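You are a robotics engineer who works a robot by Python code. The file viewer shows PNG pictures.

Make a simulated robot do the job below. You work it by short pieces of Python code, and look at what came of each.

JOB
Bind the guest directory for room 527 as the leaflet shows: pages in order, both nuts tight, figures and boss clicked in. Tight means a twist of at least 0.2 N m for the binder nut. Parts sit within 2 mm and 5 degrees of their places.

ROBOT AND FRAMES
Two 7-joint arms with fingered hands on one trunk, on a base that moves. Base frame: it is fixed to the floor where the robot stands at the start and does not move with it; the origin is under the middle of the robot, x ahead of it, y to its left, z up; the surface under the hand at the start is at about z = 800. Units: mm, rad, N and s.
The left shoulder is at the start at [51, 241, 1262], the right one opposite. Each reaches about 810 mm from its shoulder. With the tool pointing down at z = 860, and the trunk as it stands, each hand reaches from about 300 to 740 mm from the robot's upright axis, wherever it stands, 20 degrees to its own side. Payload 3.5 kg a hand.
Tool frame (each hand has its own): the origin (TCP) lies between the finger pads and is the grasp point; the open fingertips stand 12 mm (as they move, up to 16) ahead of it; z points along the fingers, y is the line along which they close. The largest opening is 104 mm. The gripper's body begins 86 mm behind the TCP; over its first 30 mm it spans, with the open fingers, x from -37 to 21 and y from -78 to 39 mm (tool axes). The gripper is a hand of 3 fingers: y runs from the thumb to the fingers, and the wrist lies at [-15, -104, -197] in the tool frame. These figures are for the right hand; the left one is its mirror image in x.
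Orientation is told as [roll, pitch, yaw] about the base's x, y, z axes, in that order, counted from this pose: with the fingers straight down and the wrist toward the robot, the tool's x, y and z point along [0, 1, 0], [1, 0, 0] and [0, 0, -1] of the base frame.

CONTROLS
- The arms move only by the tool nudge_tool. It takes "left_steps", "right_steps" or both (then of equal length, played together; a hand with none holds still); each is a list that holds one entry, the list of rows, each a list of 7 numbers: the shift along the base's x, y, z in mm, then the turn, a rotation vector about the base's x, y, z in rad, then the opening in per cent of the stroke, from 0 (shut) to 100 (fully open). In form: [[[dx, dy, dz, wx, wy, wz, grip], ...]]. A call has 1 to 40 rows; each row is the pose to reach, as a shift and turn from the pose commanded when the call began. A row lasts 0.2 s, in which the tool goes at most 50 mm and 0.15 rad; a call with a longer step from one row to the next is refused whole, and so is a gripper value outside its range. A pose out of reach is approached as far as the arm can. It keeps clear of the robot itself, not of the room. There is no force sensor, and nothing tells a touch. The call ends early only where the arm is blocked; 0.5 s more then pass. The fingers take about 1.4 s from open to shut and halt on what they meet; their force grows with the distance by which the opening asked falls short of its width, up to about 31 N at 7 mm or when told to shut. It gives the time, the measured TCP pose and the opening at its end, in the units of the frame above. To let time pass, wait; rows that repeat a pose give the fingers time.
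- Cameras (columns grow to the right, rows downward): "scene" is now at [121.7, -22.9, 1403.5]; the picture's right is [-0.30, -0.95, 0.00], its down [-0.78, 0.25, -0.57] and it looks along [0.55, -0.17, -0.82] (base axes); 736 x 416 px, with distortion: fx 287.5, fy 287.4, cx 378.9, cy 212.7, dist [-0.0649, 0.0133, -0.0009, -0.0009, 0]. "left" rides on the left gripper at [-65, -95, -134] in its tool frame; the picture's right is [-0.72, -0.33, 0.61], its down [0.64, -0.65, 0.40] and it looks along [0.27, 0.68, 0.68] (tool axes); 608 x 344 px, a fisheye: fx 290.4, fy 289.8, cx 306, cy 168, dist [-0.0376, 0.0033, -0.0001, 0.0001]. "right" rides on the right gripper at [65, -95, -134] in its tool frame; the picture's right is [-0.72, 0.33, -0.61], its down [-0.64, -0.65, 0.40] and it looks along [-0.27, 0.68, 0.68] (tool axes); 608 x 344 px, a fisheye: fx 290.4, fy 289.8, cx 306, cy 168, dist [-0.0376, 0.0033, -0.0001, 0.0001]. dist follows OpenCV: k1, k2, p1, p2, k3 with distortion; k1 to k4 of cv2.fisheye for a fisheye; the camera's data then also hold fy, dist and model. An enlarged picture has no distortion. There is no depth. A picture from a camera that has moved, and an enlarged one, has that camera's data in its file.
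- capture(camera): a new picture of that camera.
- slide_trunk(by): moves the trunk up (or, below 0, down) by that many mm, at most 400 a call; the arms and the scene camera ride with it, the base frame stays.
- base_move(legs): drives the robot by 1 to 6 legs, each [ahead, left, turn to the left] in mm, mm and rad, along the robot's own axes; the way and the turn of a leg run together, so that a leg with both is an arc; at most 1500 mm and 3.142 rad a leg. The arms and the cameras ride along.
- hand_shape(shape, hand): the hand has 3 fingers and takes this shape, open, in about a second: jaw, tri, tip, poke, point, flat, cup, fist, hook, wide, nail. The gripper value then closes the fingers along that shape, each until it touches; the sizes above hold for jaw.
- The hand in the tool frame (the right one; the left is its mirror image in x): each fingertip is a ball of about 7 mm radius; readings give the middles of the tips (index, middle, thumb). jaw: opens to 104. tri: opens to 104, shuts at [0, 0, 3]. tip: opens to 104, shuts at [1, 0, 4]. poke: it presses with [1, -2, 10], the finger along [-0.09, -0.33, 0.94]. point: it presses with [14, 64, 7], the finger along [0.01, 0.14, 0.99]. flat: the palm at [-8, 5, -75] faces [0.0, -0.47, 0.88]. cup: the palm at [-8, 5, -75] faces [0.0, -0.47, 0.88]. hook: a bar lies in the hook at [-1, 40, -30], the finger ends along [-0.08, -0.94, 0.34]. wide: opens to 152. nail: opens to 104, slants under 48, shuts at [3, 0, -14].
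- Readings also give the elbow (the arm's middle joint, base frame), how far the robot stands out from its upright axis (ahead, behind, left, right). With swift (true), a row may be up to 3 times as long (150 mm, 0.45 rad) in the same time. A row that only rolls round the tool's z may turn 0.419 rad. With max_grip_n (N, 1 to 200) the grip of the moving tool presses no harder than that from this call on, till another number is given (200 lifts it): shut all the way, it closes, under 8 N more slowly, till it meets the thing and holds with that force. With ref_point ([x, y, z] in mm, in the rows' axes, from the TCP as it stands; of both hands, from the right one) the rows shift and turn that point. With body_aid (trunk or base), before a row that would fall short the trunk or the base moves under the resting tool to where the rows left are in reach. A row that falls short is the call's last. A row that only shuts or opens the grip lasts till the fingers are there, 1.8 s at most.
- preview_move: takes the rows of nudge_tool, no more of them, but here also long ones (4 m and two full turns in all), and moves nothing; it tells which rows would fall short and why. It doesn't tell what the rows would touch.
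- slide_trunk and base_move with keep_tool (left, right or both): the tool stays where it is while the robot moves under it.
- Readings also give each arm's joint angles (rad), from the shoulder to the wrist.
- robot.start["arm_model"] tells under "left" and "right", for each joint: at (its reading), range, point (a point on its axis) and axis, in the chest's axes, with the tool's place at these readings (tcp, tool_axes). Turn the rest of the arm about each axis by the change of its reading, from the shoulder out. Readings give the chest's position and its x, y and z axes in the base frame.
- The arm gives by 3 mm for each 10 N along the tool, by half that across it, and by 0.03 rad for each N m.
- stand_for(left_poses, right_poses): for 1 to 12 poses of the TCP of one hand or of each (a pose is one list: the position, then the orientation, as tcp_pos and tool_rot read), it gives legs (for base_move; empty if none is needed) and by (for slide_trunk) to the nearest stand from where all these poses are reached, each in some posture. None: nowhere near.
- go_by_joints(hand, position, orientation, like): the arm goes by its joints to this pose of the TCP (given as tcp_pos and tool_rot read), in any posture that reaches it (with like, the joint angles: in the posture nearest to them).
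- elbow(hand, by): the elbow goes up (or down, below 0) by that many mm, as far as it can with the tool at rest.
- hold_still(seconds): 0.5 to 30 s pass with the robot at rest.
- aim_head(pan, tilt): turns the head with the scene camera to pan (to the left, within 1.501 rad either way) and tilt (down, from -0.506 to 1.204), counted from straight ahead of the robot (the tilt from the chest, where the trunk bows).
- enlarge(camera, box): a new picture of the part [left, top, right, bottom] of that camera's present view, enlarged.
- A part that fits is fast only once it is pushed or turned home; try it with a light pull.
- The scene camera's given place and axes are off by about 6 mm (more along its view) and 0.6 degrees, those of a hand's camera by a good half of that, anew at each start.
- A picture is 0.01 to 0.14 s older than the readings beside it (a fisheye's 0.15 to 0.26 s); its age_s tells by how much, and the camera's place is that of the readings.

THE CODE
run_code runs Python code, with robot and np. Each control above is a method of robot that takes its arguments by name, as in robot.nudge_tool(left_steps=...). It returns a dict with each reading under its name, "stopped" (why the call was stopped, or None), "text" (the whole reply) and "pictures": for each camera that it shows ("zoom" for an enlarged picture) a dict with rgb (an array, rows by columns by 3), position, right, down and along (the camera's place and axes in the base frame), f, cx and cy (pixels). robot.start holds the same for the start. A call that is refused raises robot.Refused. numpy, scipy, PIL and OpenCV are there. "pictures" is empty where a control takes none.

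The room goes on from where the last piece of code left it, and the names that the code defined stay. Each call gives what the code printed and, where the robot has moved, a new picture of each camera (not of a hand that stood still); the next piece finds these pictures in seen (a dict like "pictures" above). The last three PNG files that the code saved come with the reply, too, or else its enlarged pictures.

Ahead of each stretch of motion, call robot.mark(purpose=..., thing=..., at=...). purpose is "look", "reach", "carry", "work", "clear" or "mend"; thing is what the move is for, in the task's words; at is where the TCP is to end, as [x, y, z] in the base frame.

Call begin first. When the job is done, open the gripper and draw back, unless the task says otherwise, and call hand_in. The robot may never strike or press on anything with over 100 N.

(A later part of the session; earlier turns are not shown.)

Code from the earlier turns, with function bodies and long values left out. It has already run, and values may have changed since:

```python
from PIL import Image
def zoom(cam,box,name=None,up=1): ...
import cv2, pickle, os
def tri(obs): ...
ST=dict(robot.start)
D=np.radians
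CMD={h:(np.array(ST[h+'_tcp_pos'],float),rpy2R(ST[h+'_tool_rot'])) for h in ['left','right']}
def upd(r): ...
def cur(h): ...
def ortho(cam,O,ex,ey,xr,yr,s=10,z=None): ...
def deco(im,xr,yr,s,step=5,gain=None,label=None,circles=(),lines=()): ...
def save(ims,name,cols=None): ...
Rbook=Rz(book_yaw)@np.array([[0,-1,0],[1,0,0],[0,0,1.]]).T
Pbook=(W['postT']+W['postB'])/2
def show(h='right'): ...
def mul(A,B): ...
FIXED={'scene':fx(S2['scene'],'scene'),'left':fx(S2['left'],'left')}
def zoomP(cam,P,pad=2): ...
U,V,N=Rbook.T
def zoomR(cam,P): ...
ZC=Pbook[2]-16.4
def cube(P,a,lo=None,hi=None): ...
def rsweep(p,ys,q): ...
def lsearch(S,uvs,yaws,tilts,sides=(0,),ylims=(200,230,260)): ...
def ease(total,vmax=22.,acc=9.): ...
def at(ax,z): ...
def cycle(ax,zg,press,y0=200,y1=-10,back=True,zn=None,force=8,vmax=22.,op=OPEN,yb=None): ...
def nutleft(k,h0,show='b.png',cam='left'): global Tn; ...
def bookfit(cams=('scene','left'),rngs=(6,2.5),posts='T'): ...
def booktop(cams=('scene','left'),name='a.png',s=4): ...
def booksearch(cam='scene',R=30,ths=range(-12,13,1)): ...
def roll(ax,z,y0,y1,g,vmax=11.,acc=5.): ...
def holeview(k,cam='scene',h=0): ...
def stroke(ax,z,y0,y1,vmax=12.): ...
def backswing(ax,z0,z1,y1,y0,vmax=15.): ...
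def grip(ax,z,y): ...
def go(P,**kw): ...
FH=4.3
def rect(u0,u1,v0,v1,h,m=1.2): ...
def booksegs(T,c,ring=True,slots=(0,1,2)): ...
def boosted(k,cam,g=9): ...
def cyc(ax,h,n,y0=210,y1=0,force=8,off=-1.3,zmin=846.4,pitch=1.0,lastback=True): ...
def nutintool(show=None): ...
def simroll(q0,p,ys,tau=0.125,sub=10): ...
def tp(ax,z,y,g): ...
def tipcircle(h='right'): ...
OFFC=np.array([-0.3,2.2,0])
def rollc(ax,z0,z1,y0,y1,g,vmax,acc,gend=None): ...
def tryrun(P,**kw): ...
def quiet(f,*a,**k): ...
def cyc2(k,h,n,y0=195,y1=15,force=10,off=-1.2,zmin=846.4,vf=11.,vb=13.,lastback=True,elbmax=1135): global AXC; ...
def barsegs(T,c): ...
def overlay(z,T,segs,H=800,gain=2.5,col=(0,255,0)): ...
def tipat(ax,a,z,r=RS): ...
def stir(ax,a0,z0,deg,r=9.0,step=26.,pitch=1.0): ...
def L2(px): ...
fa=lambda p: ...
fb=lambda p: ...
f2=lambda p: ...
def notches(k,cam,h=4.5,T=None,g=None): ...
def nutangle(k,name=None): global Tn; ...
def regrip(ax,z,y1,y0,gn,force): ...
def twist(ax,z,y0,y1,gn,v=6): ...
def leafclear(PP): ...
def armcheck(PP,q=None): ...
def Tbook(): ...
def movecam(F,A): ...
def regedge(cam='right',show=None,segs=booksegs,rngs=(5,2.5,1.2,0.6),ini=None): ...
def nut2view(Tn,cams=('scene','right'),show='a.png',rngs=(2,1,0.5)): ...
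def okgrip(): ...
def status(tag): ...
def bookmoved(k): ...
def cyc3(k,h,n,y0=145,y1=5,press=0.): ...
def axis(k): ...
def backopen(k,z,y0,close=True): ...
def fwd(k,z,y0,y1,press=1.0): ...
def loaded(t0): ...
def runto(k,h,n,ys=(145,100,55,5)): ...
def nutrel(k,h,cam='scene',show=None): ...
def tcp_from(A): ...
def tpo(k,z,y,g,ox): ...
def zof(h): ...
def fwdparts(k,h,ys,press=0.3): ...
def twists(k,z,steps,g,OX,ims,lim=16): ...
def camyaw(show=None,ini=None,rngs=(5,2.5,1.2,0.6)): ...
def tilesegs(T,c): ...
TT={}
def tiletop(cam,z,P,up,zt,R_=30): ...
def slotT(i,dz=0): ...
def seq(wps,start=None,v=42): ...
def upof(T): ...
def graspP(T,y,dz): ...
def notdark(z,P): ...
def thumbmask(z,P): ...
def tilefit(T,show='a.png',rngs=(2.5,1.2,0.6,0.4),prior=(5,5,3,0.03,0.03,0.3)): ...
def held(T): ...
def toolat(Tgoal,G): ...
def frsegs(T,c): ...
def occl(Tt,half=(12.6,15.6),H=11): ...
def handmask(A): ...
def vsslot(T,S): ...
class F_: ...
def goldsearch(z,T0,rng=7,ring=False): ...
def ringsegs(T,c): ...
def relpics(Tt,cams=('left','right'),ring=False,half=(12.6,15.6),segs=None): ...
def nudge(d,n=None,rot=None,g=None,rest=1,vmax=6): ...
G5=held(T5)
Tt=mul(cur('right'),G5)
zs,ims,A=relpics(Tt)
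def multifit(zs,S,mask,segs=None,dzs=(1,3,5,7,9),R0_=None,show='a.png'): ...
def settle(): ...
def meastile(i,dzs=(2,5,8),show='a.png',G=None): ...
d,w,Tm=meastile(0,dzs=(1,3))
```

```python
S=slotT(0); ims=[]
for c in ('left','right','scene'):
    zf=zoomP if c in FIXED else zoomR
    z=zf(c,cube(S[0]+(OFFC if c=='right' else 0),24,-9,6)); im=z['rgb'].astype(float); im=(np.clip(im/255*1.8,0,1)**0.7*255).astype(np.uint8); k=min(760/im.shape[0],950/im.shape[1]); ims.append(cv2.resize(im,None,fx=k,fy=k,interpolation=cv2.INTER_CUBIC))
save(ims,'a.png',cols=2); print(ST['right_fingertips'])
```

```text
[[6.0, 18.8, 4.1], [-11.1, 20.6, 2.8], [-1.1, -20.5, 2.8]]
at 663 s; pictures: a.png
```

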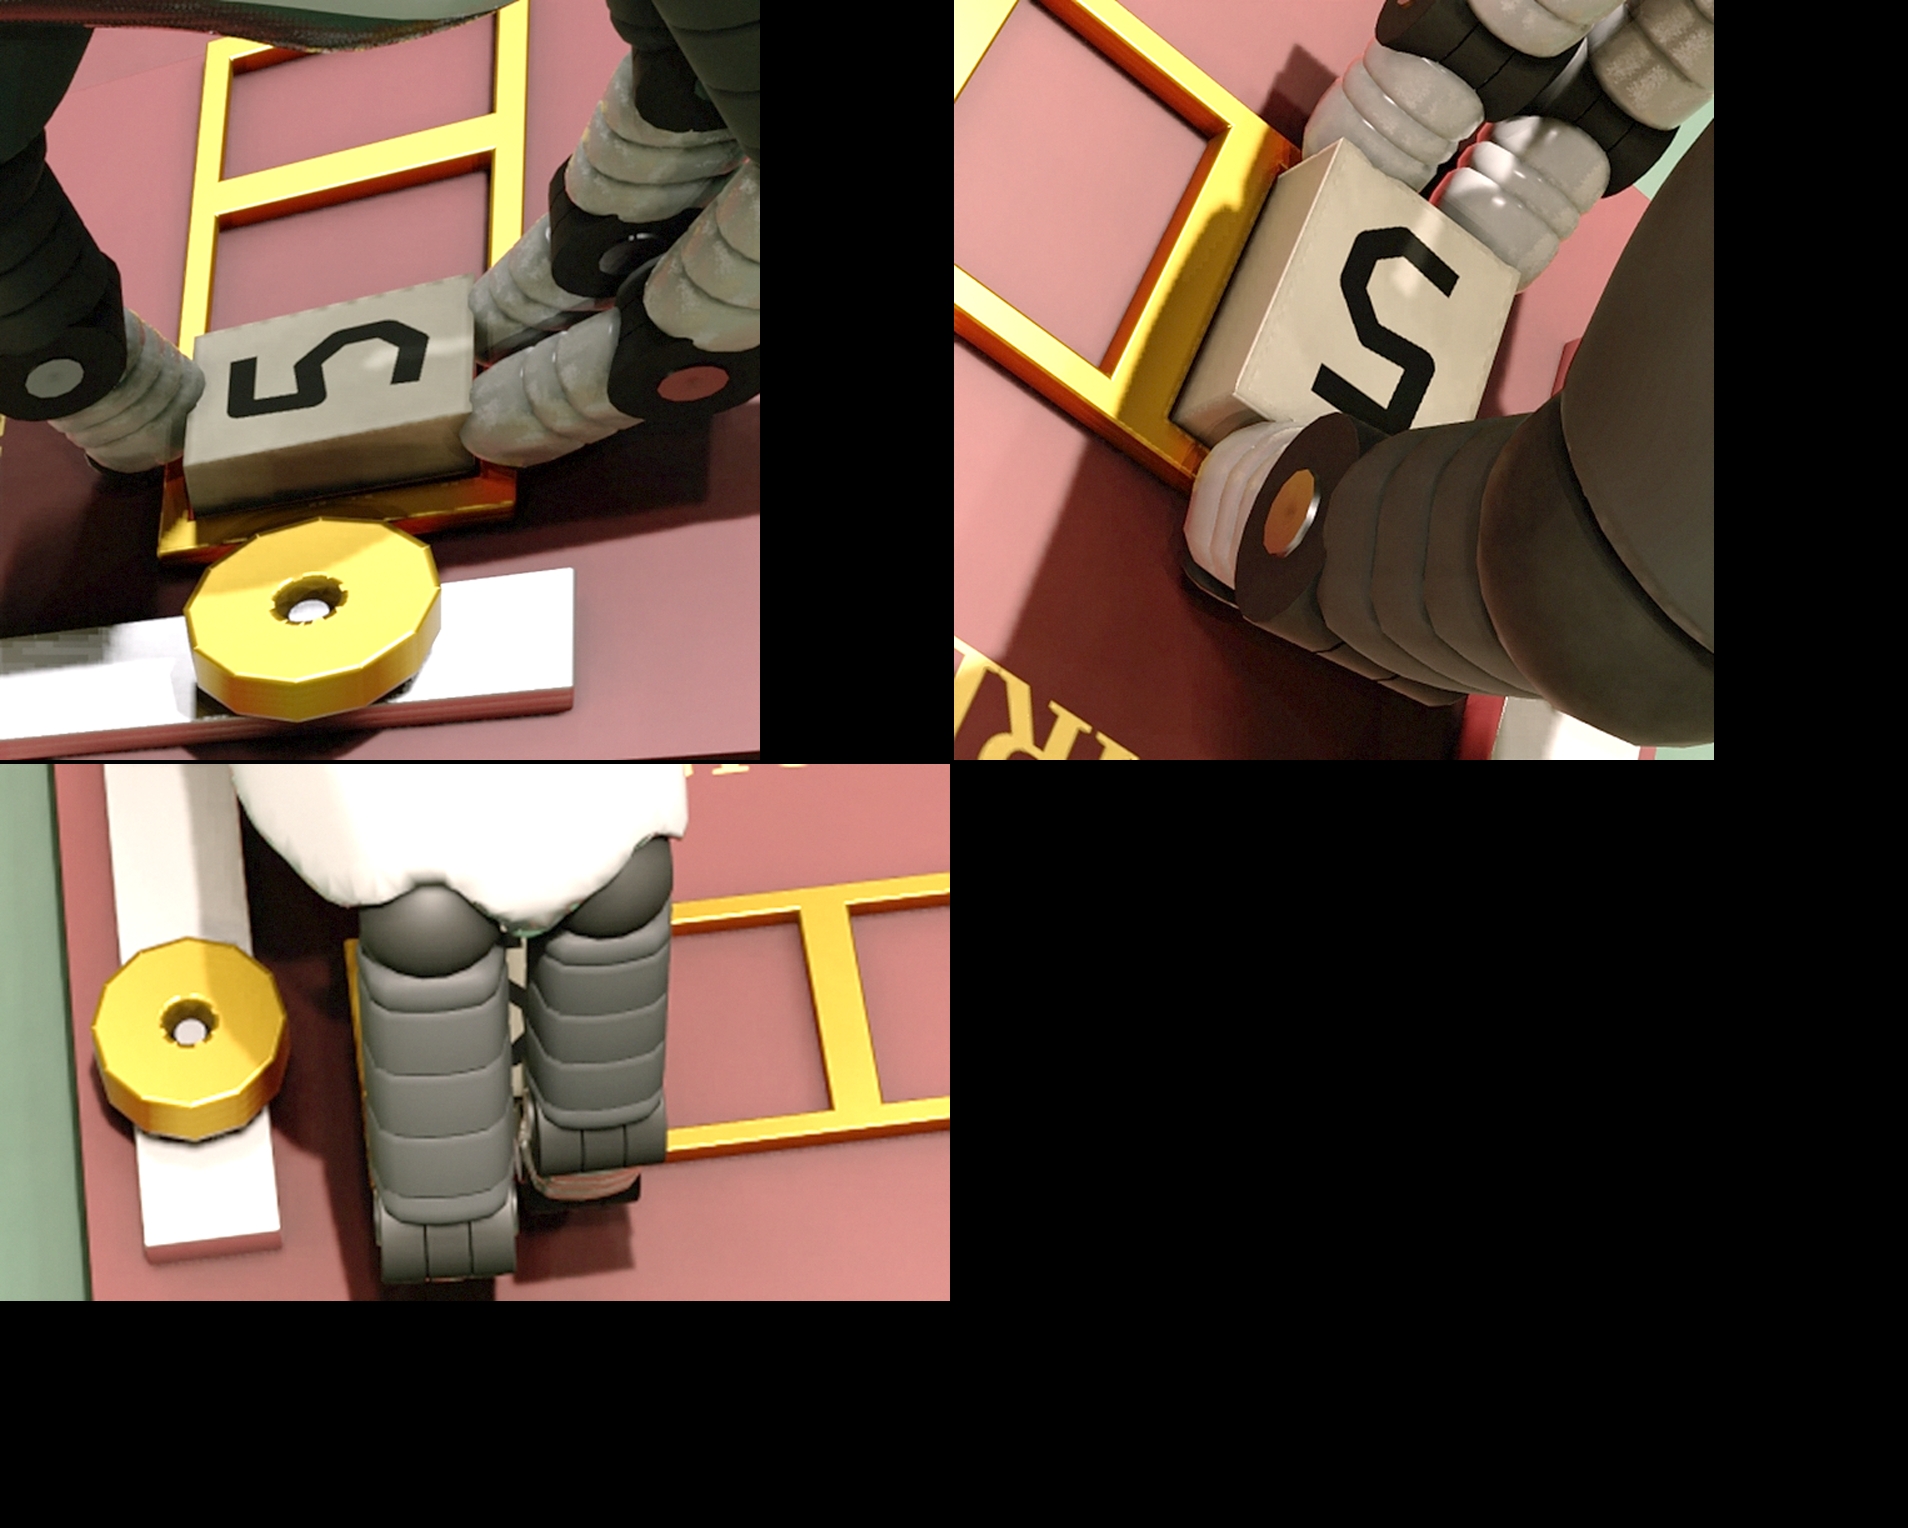

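```python
pa,Ra=CMD['right']; pc=pa+[0,0,1.8]-U*0.2
P=[(pc,Ra,22),(pc,Ra,29),(pc+[0,0,0.7],Ra,34),(pc+[0,0,3],Ra,38),(pc+[0,0,12],Ra,38),(pc+[0,0,17],Ra,30),(pc+[0,0,17],Ra,20),(pc+[0,0,17],Ra,12)]
robot.mark(purpose='work',thing='figure 5',at=[float(x) for x in pc])
go(P); settle()
def meastile(i,dzs=(0,2,4),show='a.png'):
    Tt=slotT(i); Tt=(Tt[0]+OFFC+[0,0,2],Tt[1]); (zs,ims,A),o=quiet(relpics,Tt); print(o.strip())
    Tm,o=quiet(multifit,zs,slotT(i),handmask(A),dzs=dzs,show=show); print(o.strip()); d,w=vsslot(Tm,slotT(i)); return d,w,Tm
d,w,Tm=meastile(0)
```

```text
right t 666.9 tcp [468.8  27.4 864.8] err [ 1.39 -1.05  0.03] mrad [ 4. -1.  5.] w 10.9 q [ 1.36  0.22 -1.79  1.    2.03 -1.55 -2.22] elb [497.3, -166.7, 1166.4] chestz 1264.3 stop None
left 0 edgefit n [242] inl 0.74 med 0.101 cover seen at [ 0.83 -0.07  0.01] [-0. -0. -0.]
right 0.81 edgefit n [336] inl 0.9 med 0.059 cover seen at [0.88 2.08 0.57] [ 0.03 -0.06 -0.1 ]
0 155 edgefit n [111, 157] inl 0.71 med 0.079 [-1.64 -1.05 -0.68]
2 221 edgefit n [133, 154] inl 0.94 med 0.063 [ 0.01 -0.    3.42]
4 235 edgefit n [147, 154] inl 0.95 med 0.052 [ 0.01 -0.    3.42]
bottom vs slot floor (u,v,z) [0.05 0.06 3.42] rot(u,v,z) [ 0.33 -0.22  0.24]
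at 667 s; pictures: scene, right, a.png
```

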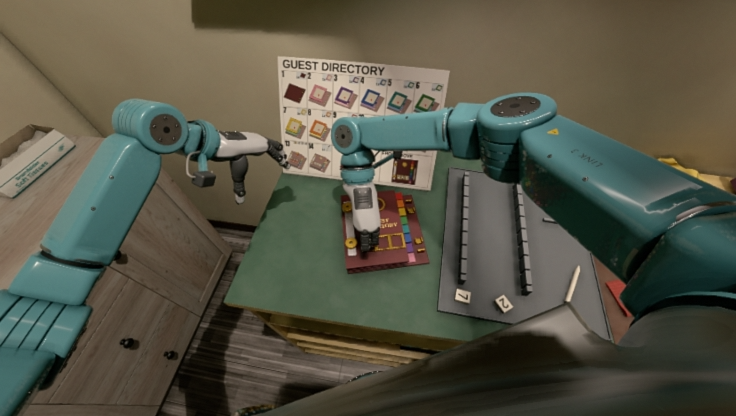

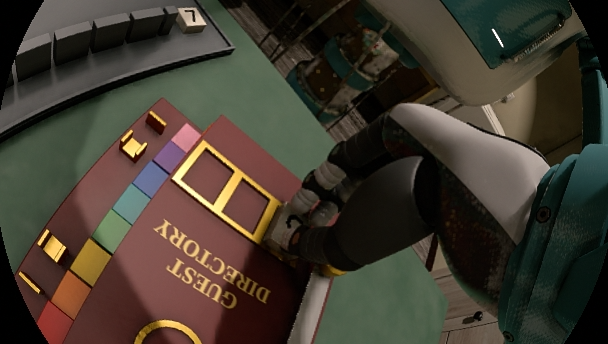

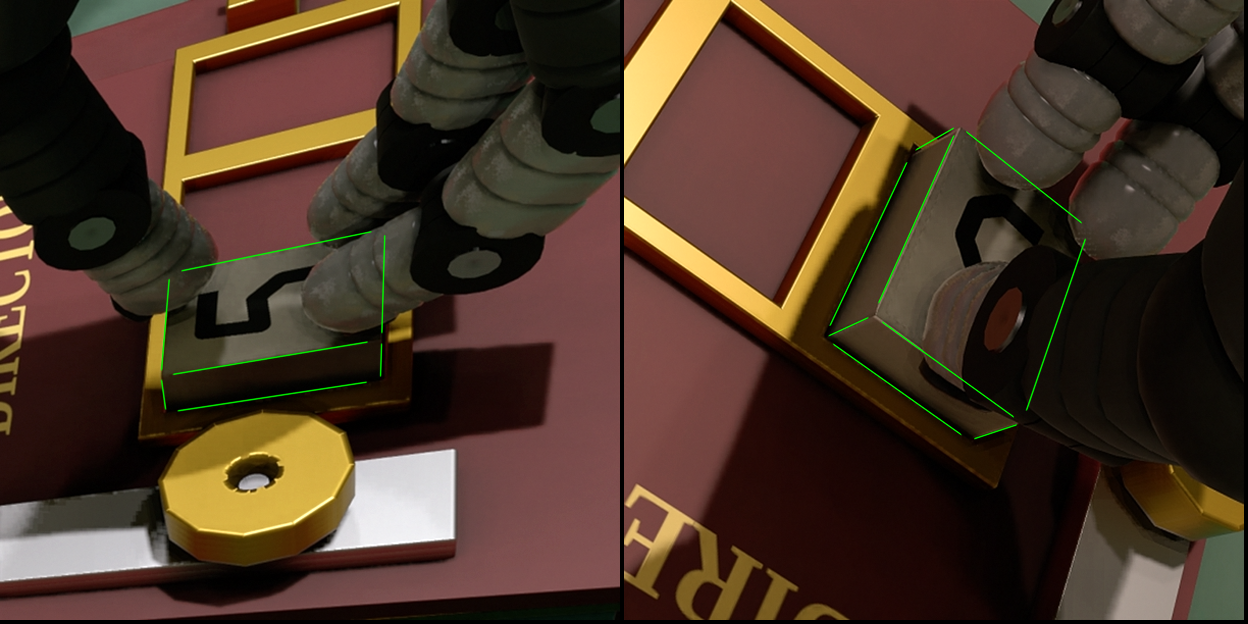

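```python
pa,Ra=CMD['right']; pc=pa-np.array([0.8,-0.6,0])
P=[(at(pc,zz),Ra,3) for zz in (862.5,860,857.5,855,853,851.5,851.5,851.5)]
go(P,max_grip_n=20); print(ST['right_fingertips'])
d,w,Tm=meastile(0,dzs=(0,1.5,3.4))
```

```text
right t 669.5 tcp [465.9  27.9 857.8] err [-0.71 -1.15  6.3 ] mrad [-1. -1.  7.] w 4.6 q [ 1.36  0.2  -1.82  0.95  2.05 -1.54 -2.24] elb [493.3, -160.8, 1168.0] chestz 1264.1 stop None
[[6.2, 6.0, 2.0], [-11.0, 5.6, 2.0], [-0.4, -3.6, 1.0]]
left 0 edgefit n [167] inl 0.58 med 0.104 cover seen at [ 0.08  0.1  -0.  ] [-0.    0.    0.03]
right 0.82 edgefit n [332] inl 0.91 med 0.069 cover seen at [0.3  1.61 0.61] [-0.    0.02 -0.11]
0 144 edgefit n [102, 156] inl 0.73 med 0.095 [0.14 0.59 3.4 ]
1.5 140 edgefit n [101, 155] inl 0.74 med 0.112 [0.13 0.58 3.41]
3.4 142 edgefit n [100, 154] inl 0.74 med 0.105 [0.13 0.58 3.4 ]
bottom vs slot floor (u,v,z) [-0.02  0.53  3.41] rot(u,v,z) [-0.25  0.83 -0.96]
at 669 s; pictures: scene, right, a.png
```

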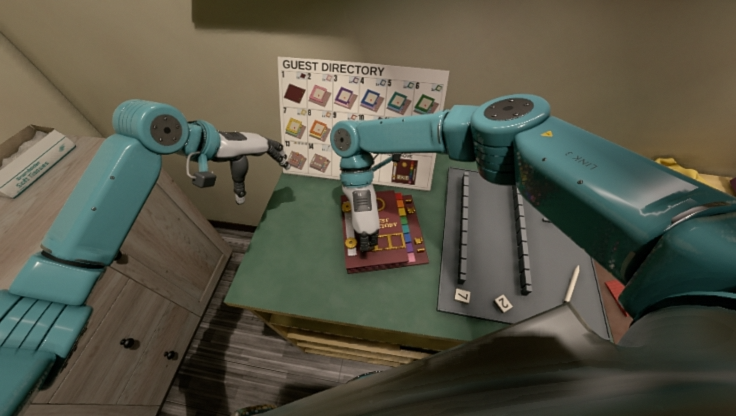

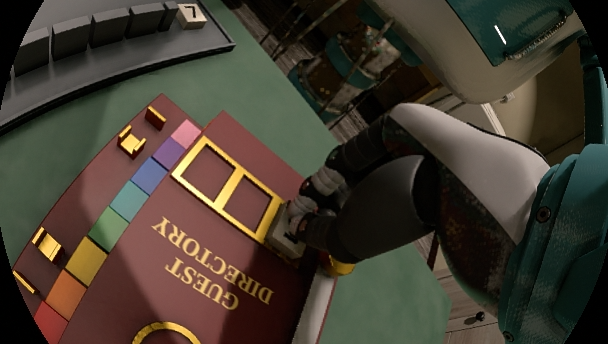

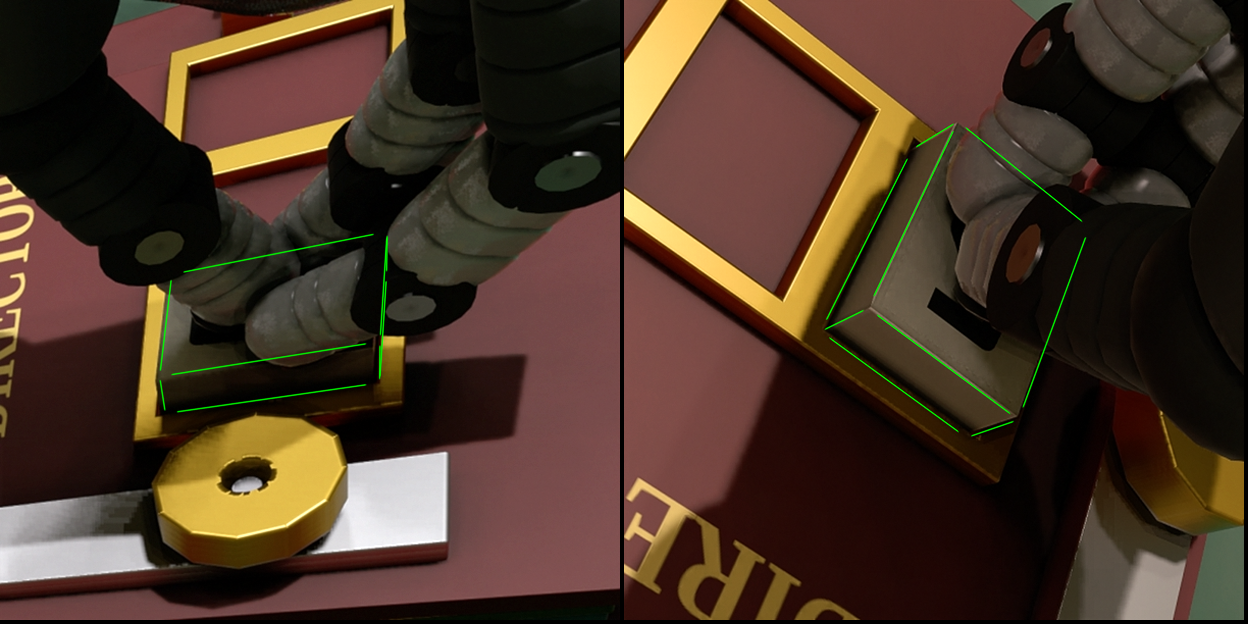

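```python
ims=[]
z=zoomR('right',cube(TT['7'][0]+[3,0,-6],20,-8,6)); ims.append(z['rgb'])
z=zoomP('scene',cube(TT['7'][0],17,-12,2)); ims.append(z['rgb'])
ims=[cv2.resize((np.clip(i.astype(float)/255*1.5,0,1)**0.7*255).astype(np.uint8),None,fx=560/i.shape[0],fy=560/i.shape[0],interpolation=cv2.INTER_CUBIC) for i in ims]
save(ims,'a.png')
z=zoom('scene',[280,138,340,176]); Image.fromarray(z['rgb']).resize((1500,int(1500*z['rgb'].shape[0]/z['rgb'].shape[1])),Image.LANCZOS).save('b.png')
```

```text
at 669 s; pictures: a.png, b.png
```

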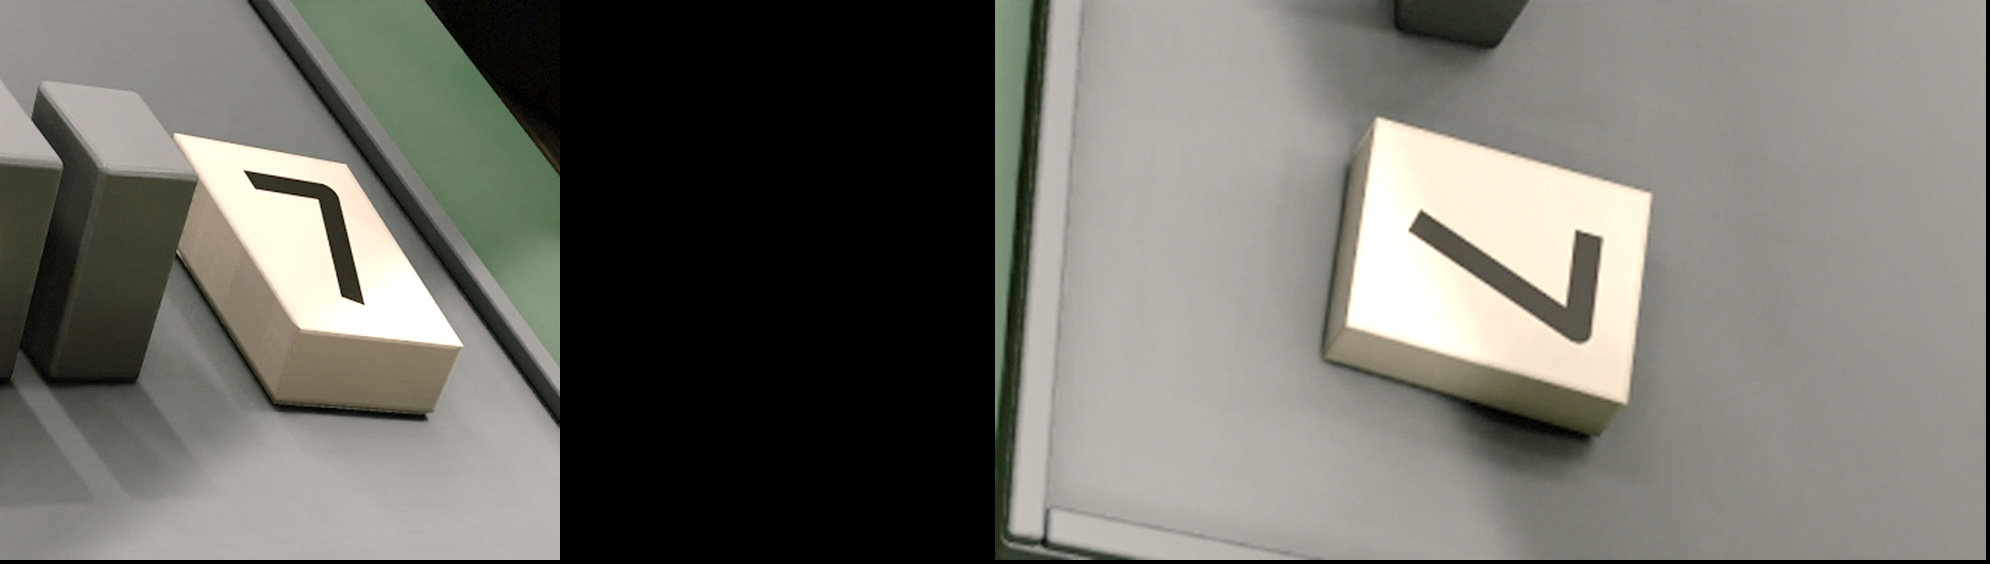

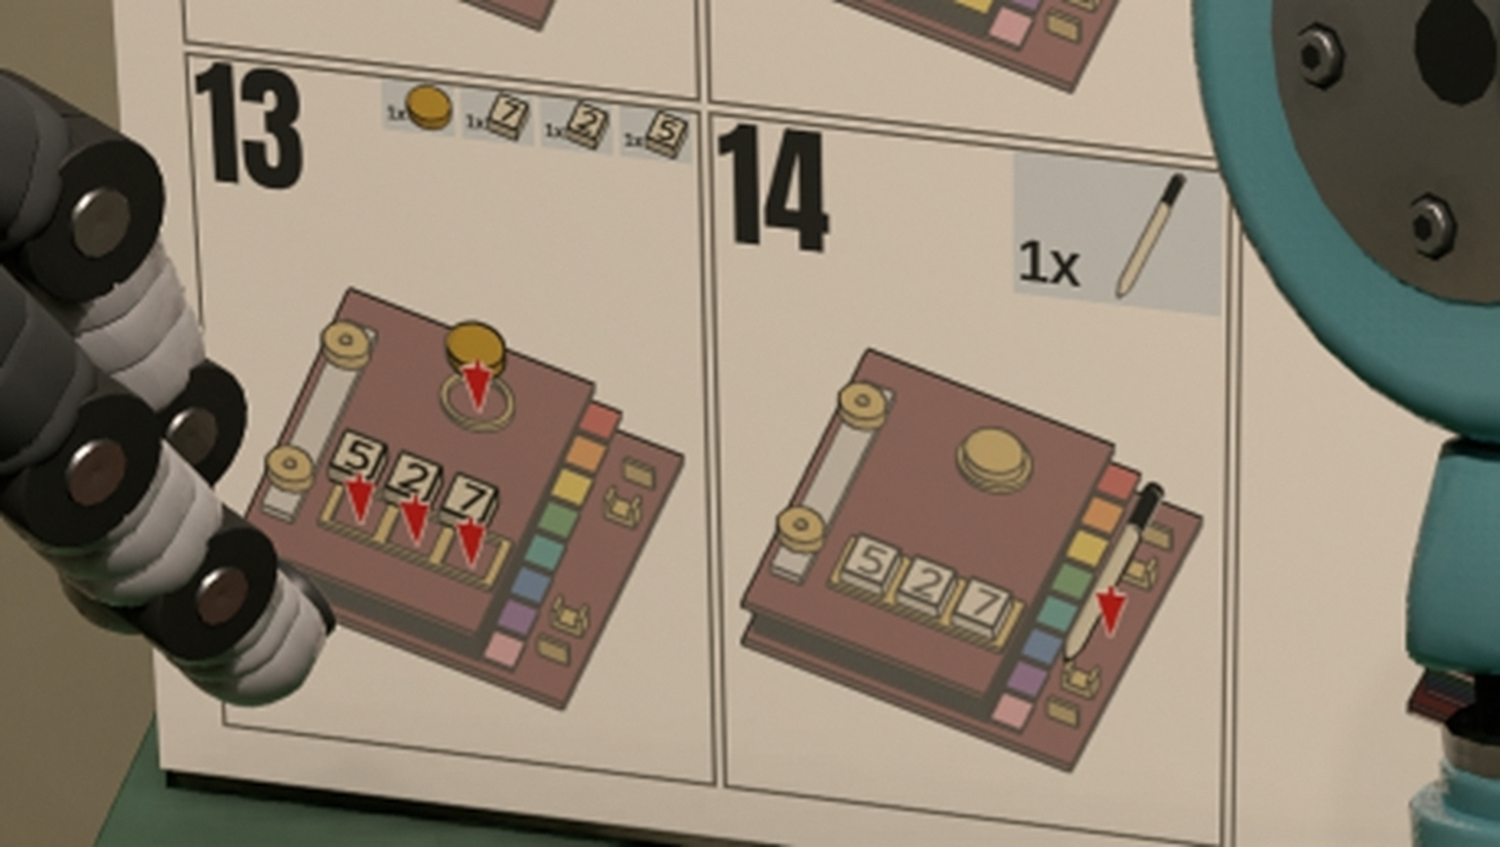

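```python
pa,Ra=CMD['right']
go([(at(pa,zz),Ra,3) for zz in (849.5,847.5,847.5,847.5)]); print(ST['right_fingertips'])
d,w,Tm=meastile(0,dzs=(1.5,3.4))
```

```text
right t 670.8 tcp [465.9  27.8 858. ] err [-0.71 -1.25 10.5 ] mrad [-2. -2.  7.] w 3.4 q [ 1.36  0.2  -1.82  0.95  2.05 -1.54 -2.24] elb [493.3, -160.8, 1168.0] chestz 1264.1 stop None
[[5.7, 4.9, 3.2], [-11.2, 6.3, 2.7], [-0.4, -3.6, 1.0]]
left 0 edgefit n [186] inl 0.63 med 0.109 cover seen at [-0.51  0.03 -0.02] [0.   0.   0.05]
right 0.82 edgefit n [339] inl 0.9 med 0.055 cover seen at [2.66 2.84 0.93] [ 0.06 -0.07 -0.09]
1.5 136 edgefit n [101, 164] inl 0.74 med 0.129 [ 0.18 -0.59  2.54]
3.4 135 edgefit n [102, 164] inl 0.72 med 0.131 [ 0.16 -0.57  2.56]
bottom vs slot floor (u,v,z) [-0.17 -1.29  2.56] rot(u,v,z) [-3.67  1.85  0.63]
at 671 s; pictures: scene, a.png
```

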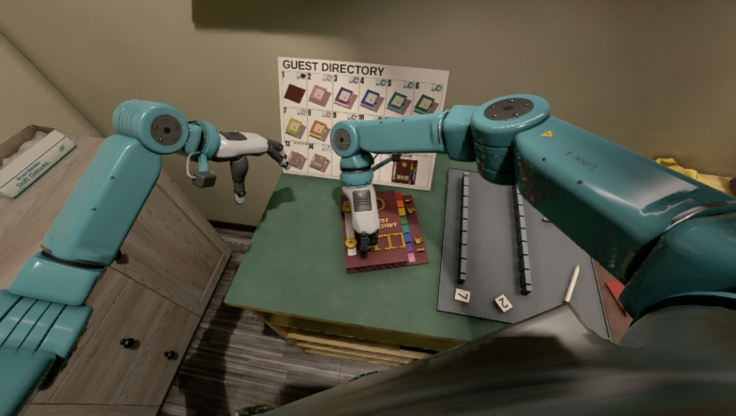

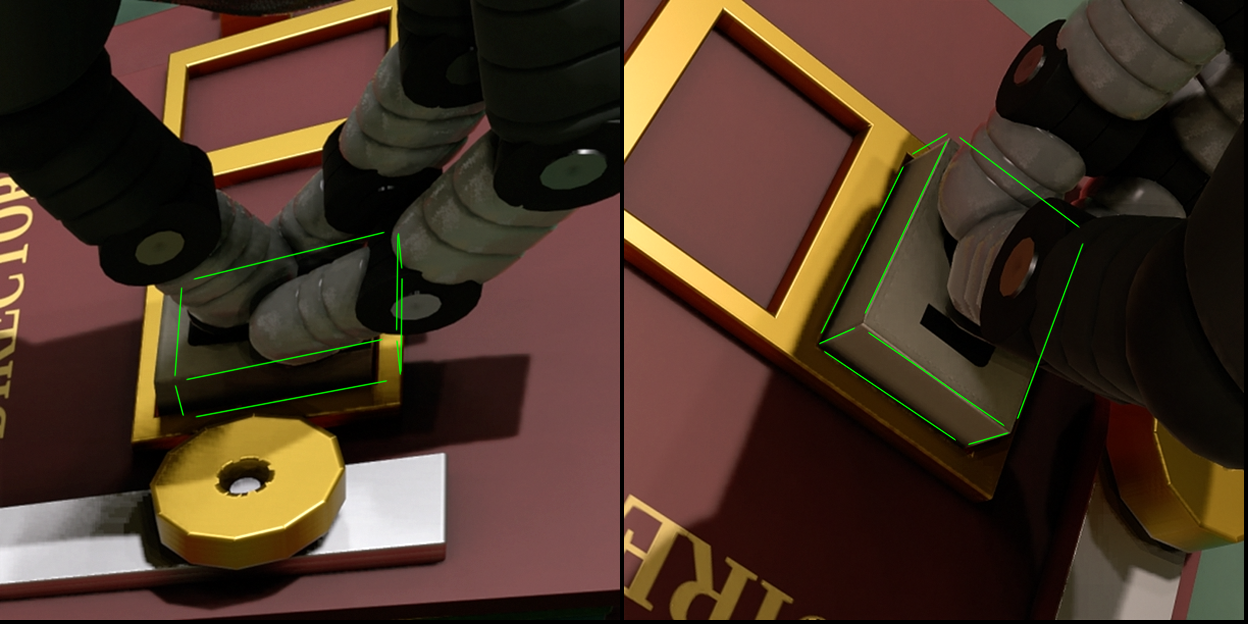

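```python
pa,Ra=CMD['right']; pc=pa+np.array([0.5,-0.2,0])
P=[(at(pc,854),Ra,4),(at(pc,860),Ra,8),(at(pc,863),Ra,22),(at(pc,863),Ra,36),(at(pc,860),Ra,38),(at(pc,854),Ra,38),(at(pc,850.3),Ra,38),(at(pc,850.3),Ra,34)]+[(at(pc,850.3),Ra,22)]*4
go(P,max_grip_n=3); print(ST['right_fingertips'])
d,w,Tm=meastile(0,dzs=(2,3.4))
```

```text
right t 674.7 tcp [468.   29.1 849.7] err [ 0.89  0.25 -0.6 ] mrad [ 3. -1.  4.] w 27.2 q [ 1.34  0.2  -1.81  0.94  2.03 -1.54 -2.25] elb [492.6, -163.2, 1165.1] chestz 1265.9 stop None
[[5.7, 21.4, 3.9], [-11.2, 21.7, 3.6], [0.1, -21.1, 3.1]]
left 0 edgefit n [275] inl 0.74 med 0.107 cover seen at [0.85 0.09 0.  ] [ 0.    0.   -0.02]
right 0.78 edgefit n [308] inl 0.9 med 0.043 cover seen at [2.03 2.65 0.71] [-0.02  0.02 -0.14]
2 198 edgefit n [169, 155] inl 0.77 med 0.071 [-0.12 -0.12  2.59]
3.4 201 edgefit n [169, 155] inl 0.77 med 0.07 [-0.13 -0.12  2.59]
bottom vs slot floor (u,v,z) [-0.18  0.    2.59] rot(u,v,z) [ 0.67  0.3  -0.6 ]
at 675 s; pictures: scene, right, a.png
```

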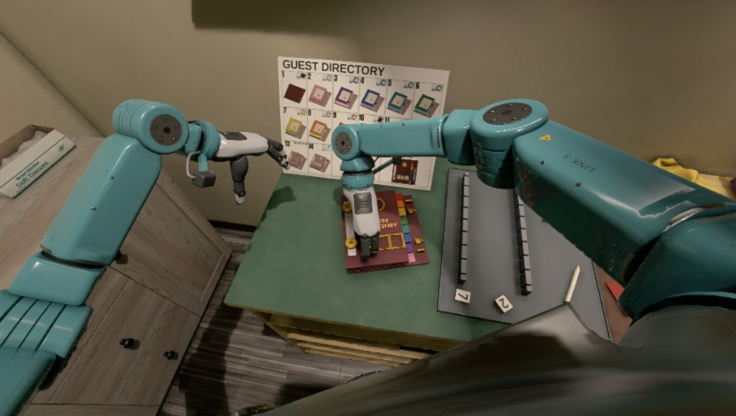

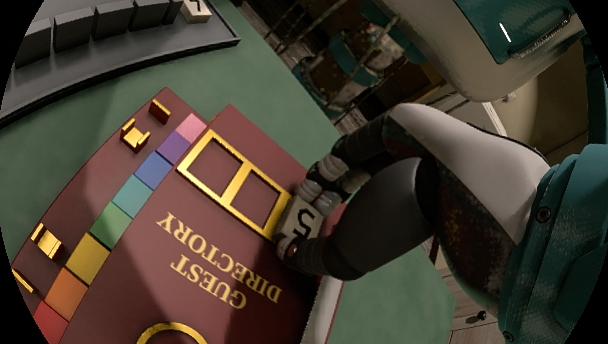

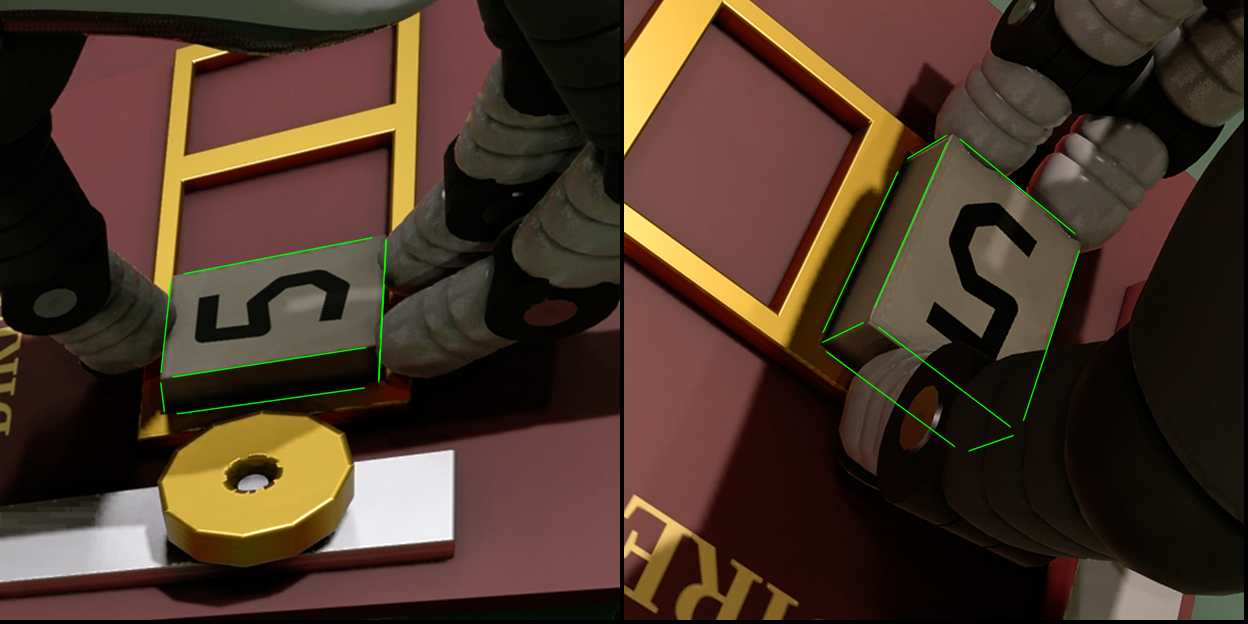

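```python
(zs,ims,A),o=quiet(relpics,(slotT(0)[0]+OFFC+[0,0,2.6],Rbook))
zr=movecam(zoomR('right',cube(TT['7'][0]+[12,0,-6],26,-8,10)),A); zsn=zoomP('scene',cube(TT['7'][0]+[12,0,0],26,-12,2))
def enh(z,k): return cv2.resize((np.clip(z['rgb'].astype(float)/255*1.5,0,1)**0.7*255).astype(np.uint8),None,fx=k,fy=k,interpolation=cv2.INTER_CUBIC)
kr=1000/zr['rgb'].shape[0]; ks=1800/zsn['rgb'].shape[1]
Image.fromarray(enh(zr,kr)).save('a.png'); Image.fromarray(enh(zsn,ks)).save('b.png')
# depth of the empty slot: fit the floor edges of the far walls
zb=movecam(zoomR('right',[Pbook+Rbook@[a,b,-14] for a in(55,122) for b in(-72,-30)]),A)
im=ortho('right',at(Pbook,ZC+FH),U,V,(55,122),(-72,-30),18,zb); d=(Pbook+Rbook@[90,-50,-12]-zb['position'])@Rbook; print(d/-d[2],(zb['position']-Pbook)@Rbook)
save([deco(im,(55,122),(-72,-30),18,5)],'c.png')
```

```text
[-0.15 -0.68 -1.  ] [112.05  47.39 130.44]
at 675 s; pictures: a.png, b.png, c.png
```

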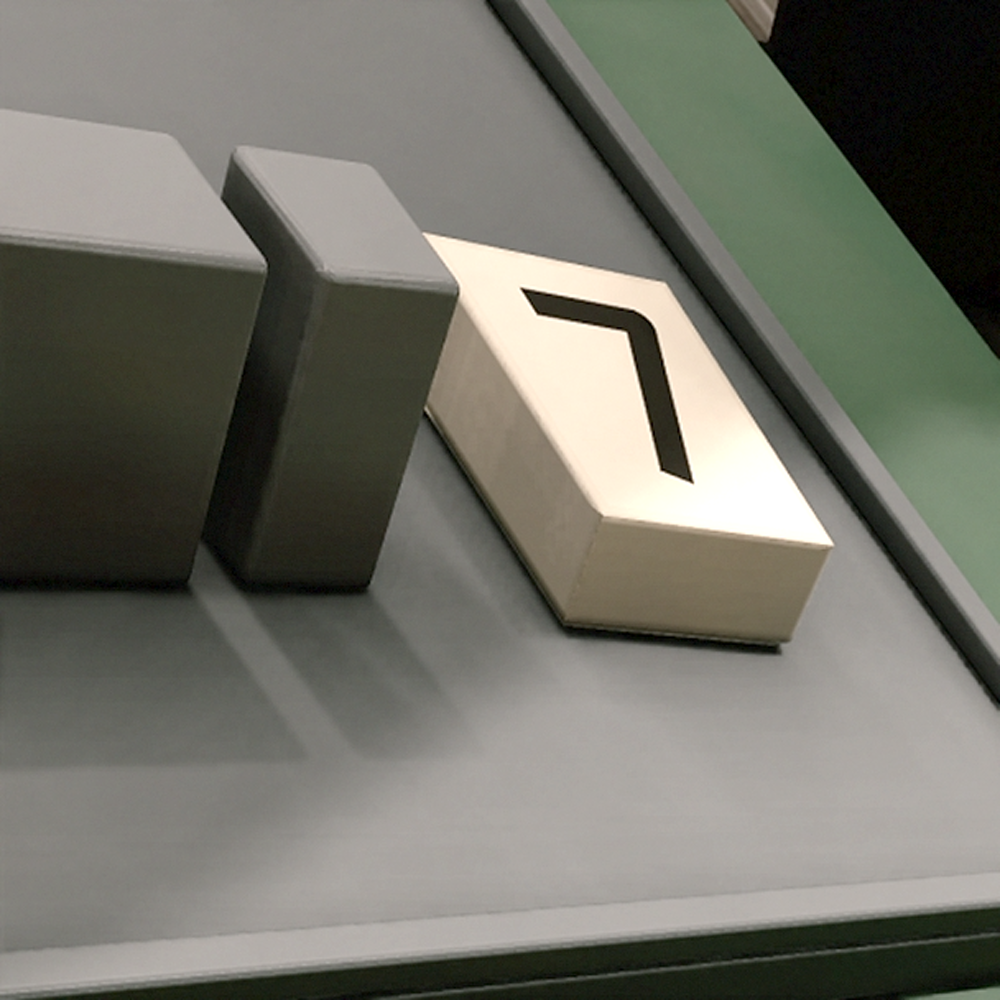

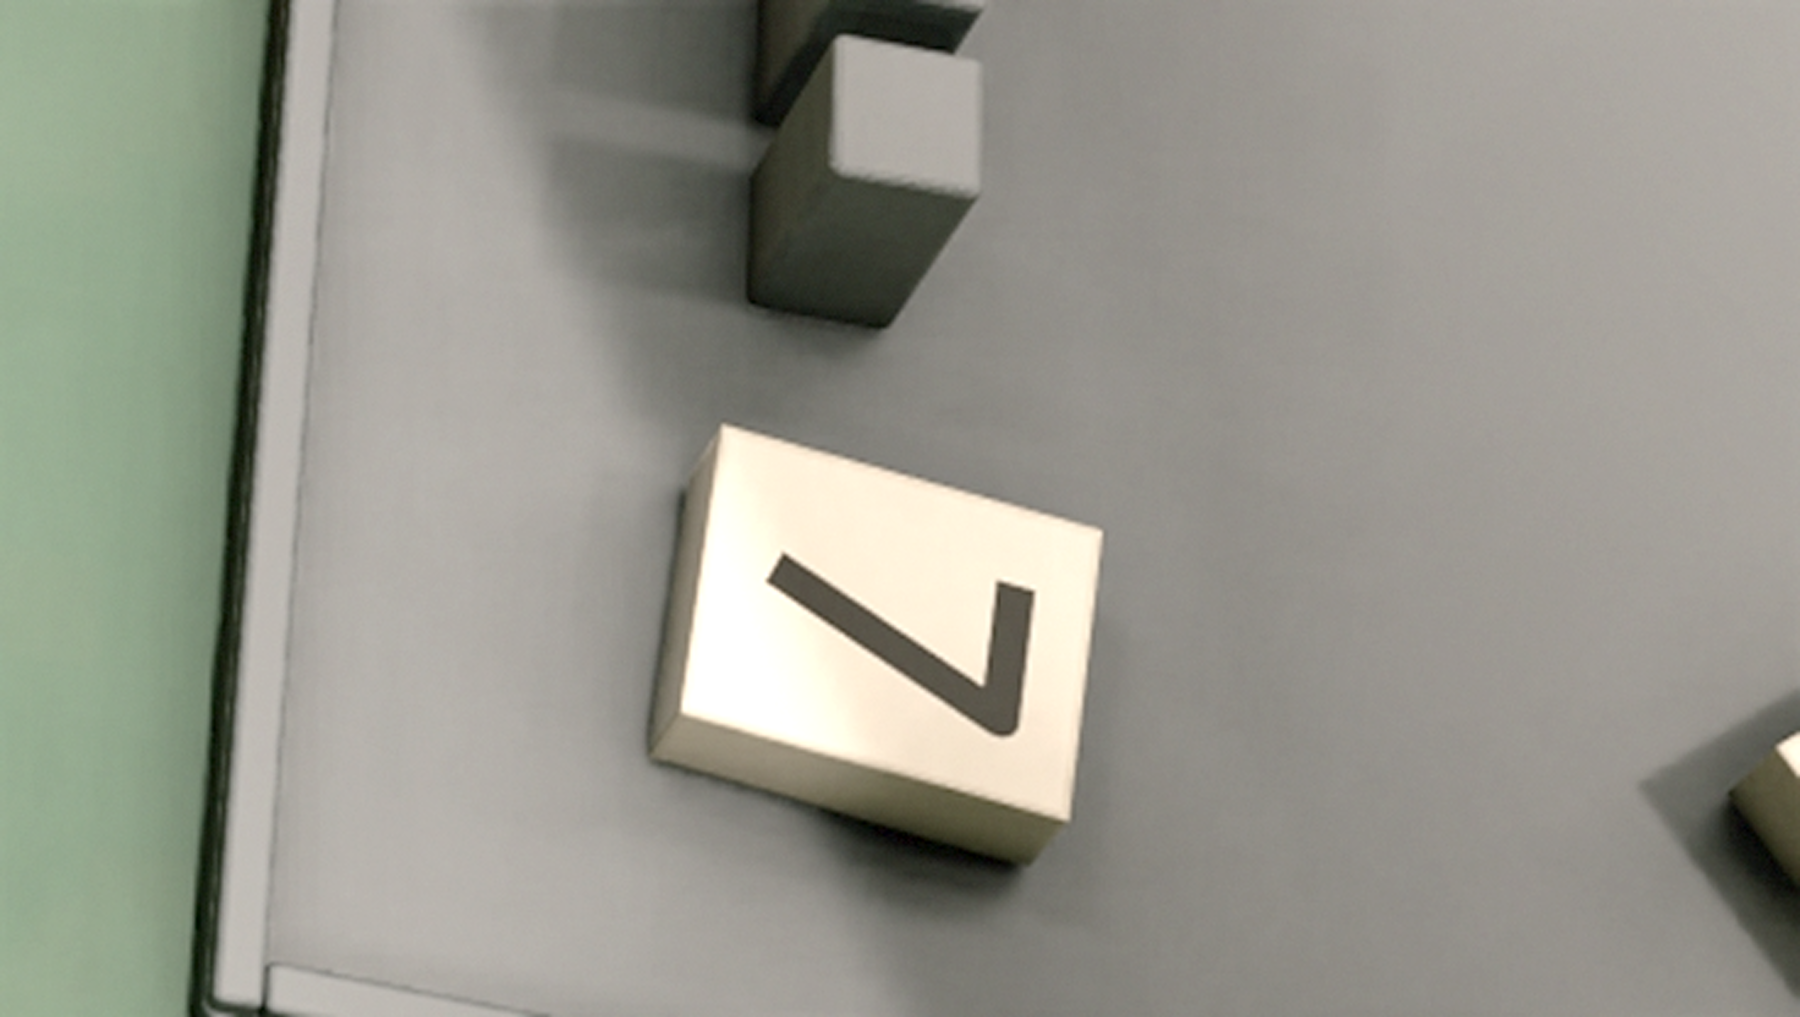

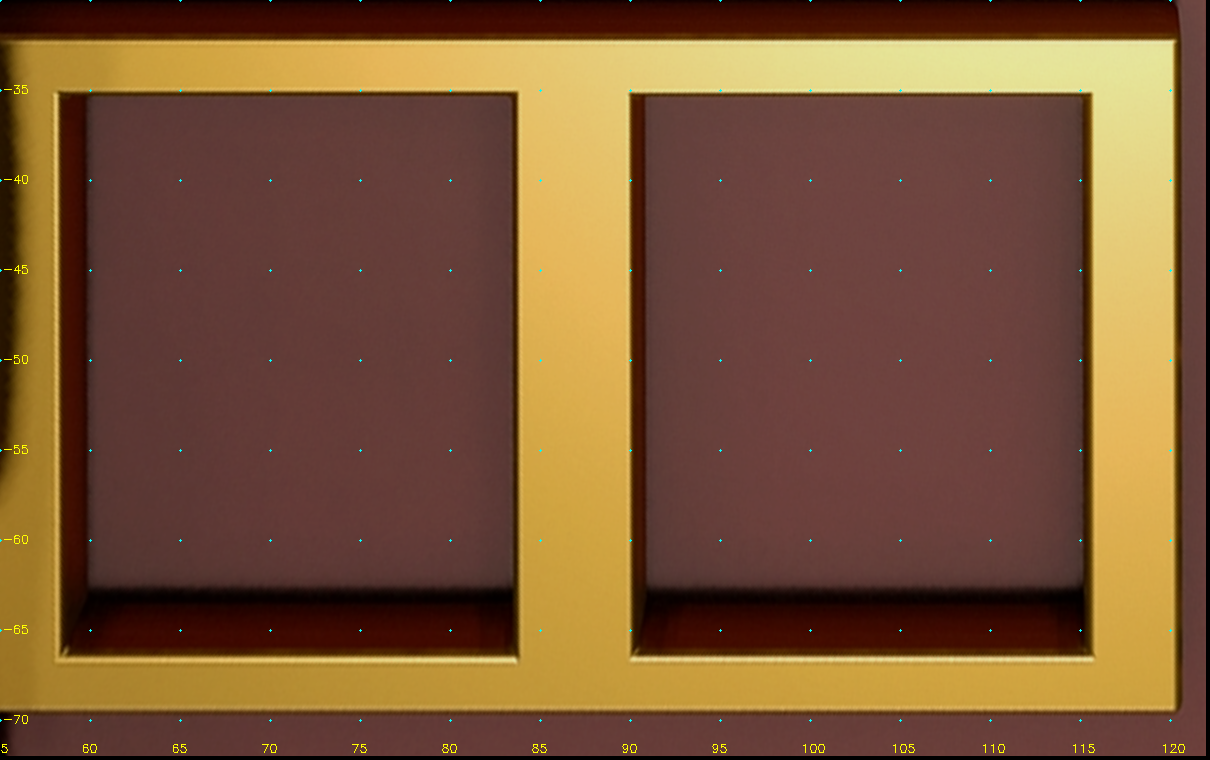

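```python
def tr(a,b): 
    X,e=tri([(zr,(np.array([a],float)+.5)/kr-.5),(zsn,(np.array([b],float)+.5)/ks-.5)]); print(X.round(2),e); return X
tr((369,589),(748,300)); tr((833,547),(680,712)); tr((790,642),(649,758)); tr((602,515),(722,425)); tr((458,290),(831,173))
```

```text
[ 440.14 -184.69  805.29] [0.36, 0.36]
[ 399.8  -181.77  817.66] [0.56, 0.56]
[ 399.85 -181.8   806.35] [0.55, 0.55]
[ 423.71 -181.99  817.79] [0.53, 0.53]
[ 439.77 -185.01  833.89] [0.62, 0.62]
at 675 s; pictures: none, as the robot has not moved
```

```python
pa,Ra=CMD['right']
go([(pa+[0,0,dz],Ra,22) for dz in (0.8,1.6,2.4,3.2,3.2,3.2)]); print(ST['right_fingertips'])
d,w,Tm=meastile(0,dzs=(2,3.4,5.5))
```

```text
right t 676.0 tcp [468.5  28.1 850.8] err [ 1.39 -0.75 -2.7 ] mrad [ 3. -1.  4.] w 26.9 q [ 1.34  0.2  -1.81  0.95  2.03 -1.54 -2.25] elb [492.1, -161.2, 1161.3] chestz 1265.9 stop None
[[5.7, 21.4, 3.9], [-11.2, 21.7, 3.6], [0.1, -21.1, 3.1]]
left 0 edgefit n [275] inl 0.72 med 0.1 cover seen at [ 0.71  0.04 -0.  ] [ 0.    0.   -0.05]
right 0.79 edgefit n [307] inl 0.91 med 0.059 cover seen at [1.43 3.33 0.1 ] [ 0.01  0.03 -0.11]
2 191 edgefit n [162, 143] inl 0.77 med 0.059 [-0.07 -0.13  2.59]
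3.4 191 edgefit n [163, 143] inl 0.78 med 0.064 [-0.07 -0.13  2.59]
5.5 192 edgefit n [162, 143] inl 0.78 med 0.06 [-0.07 -0.13  2.59]
bottom vs slot floor (u,v,z) [-0.11 -0.04  2.6 ] rot(u,v,z) [ 0.46  0.22 -0.66]
at 676 s; pictures: scene, a.png
```

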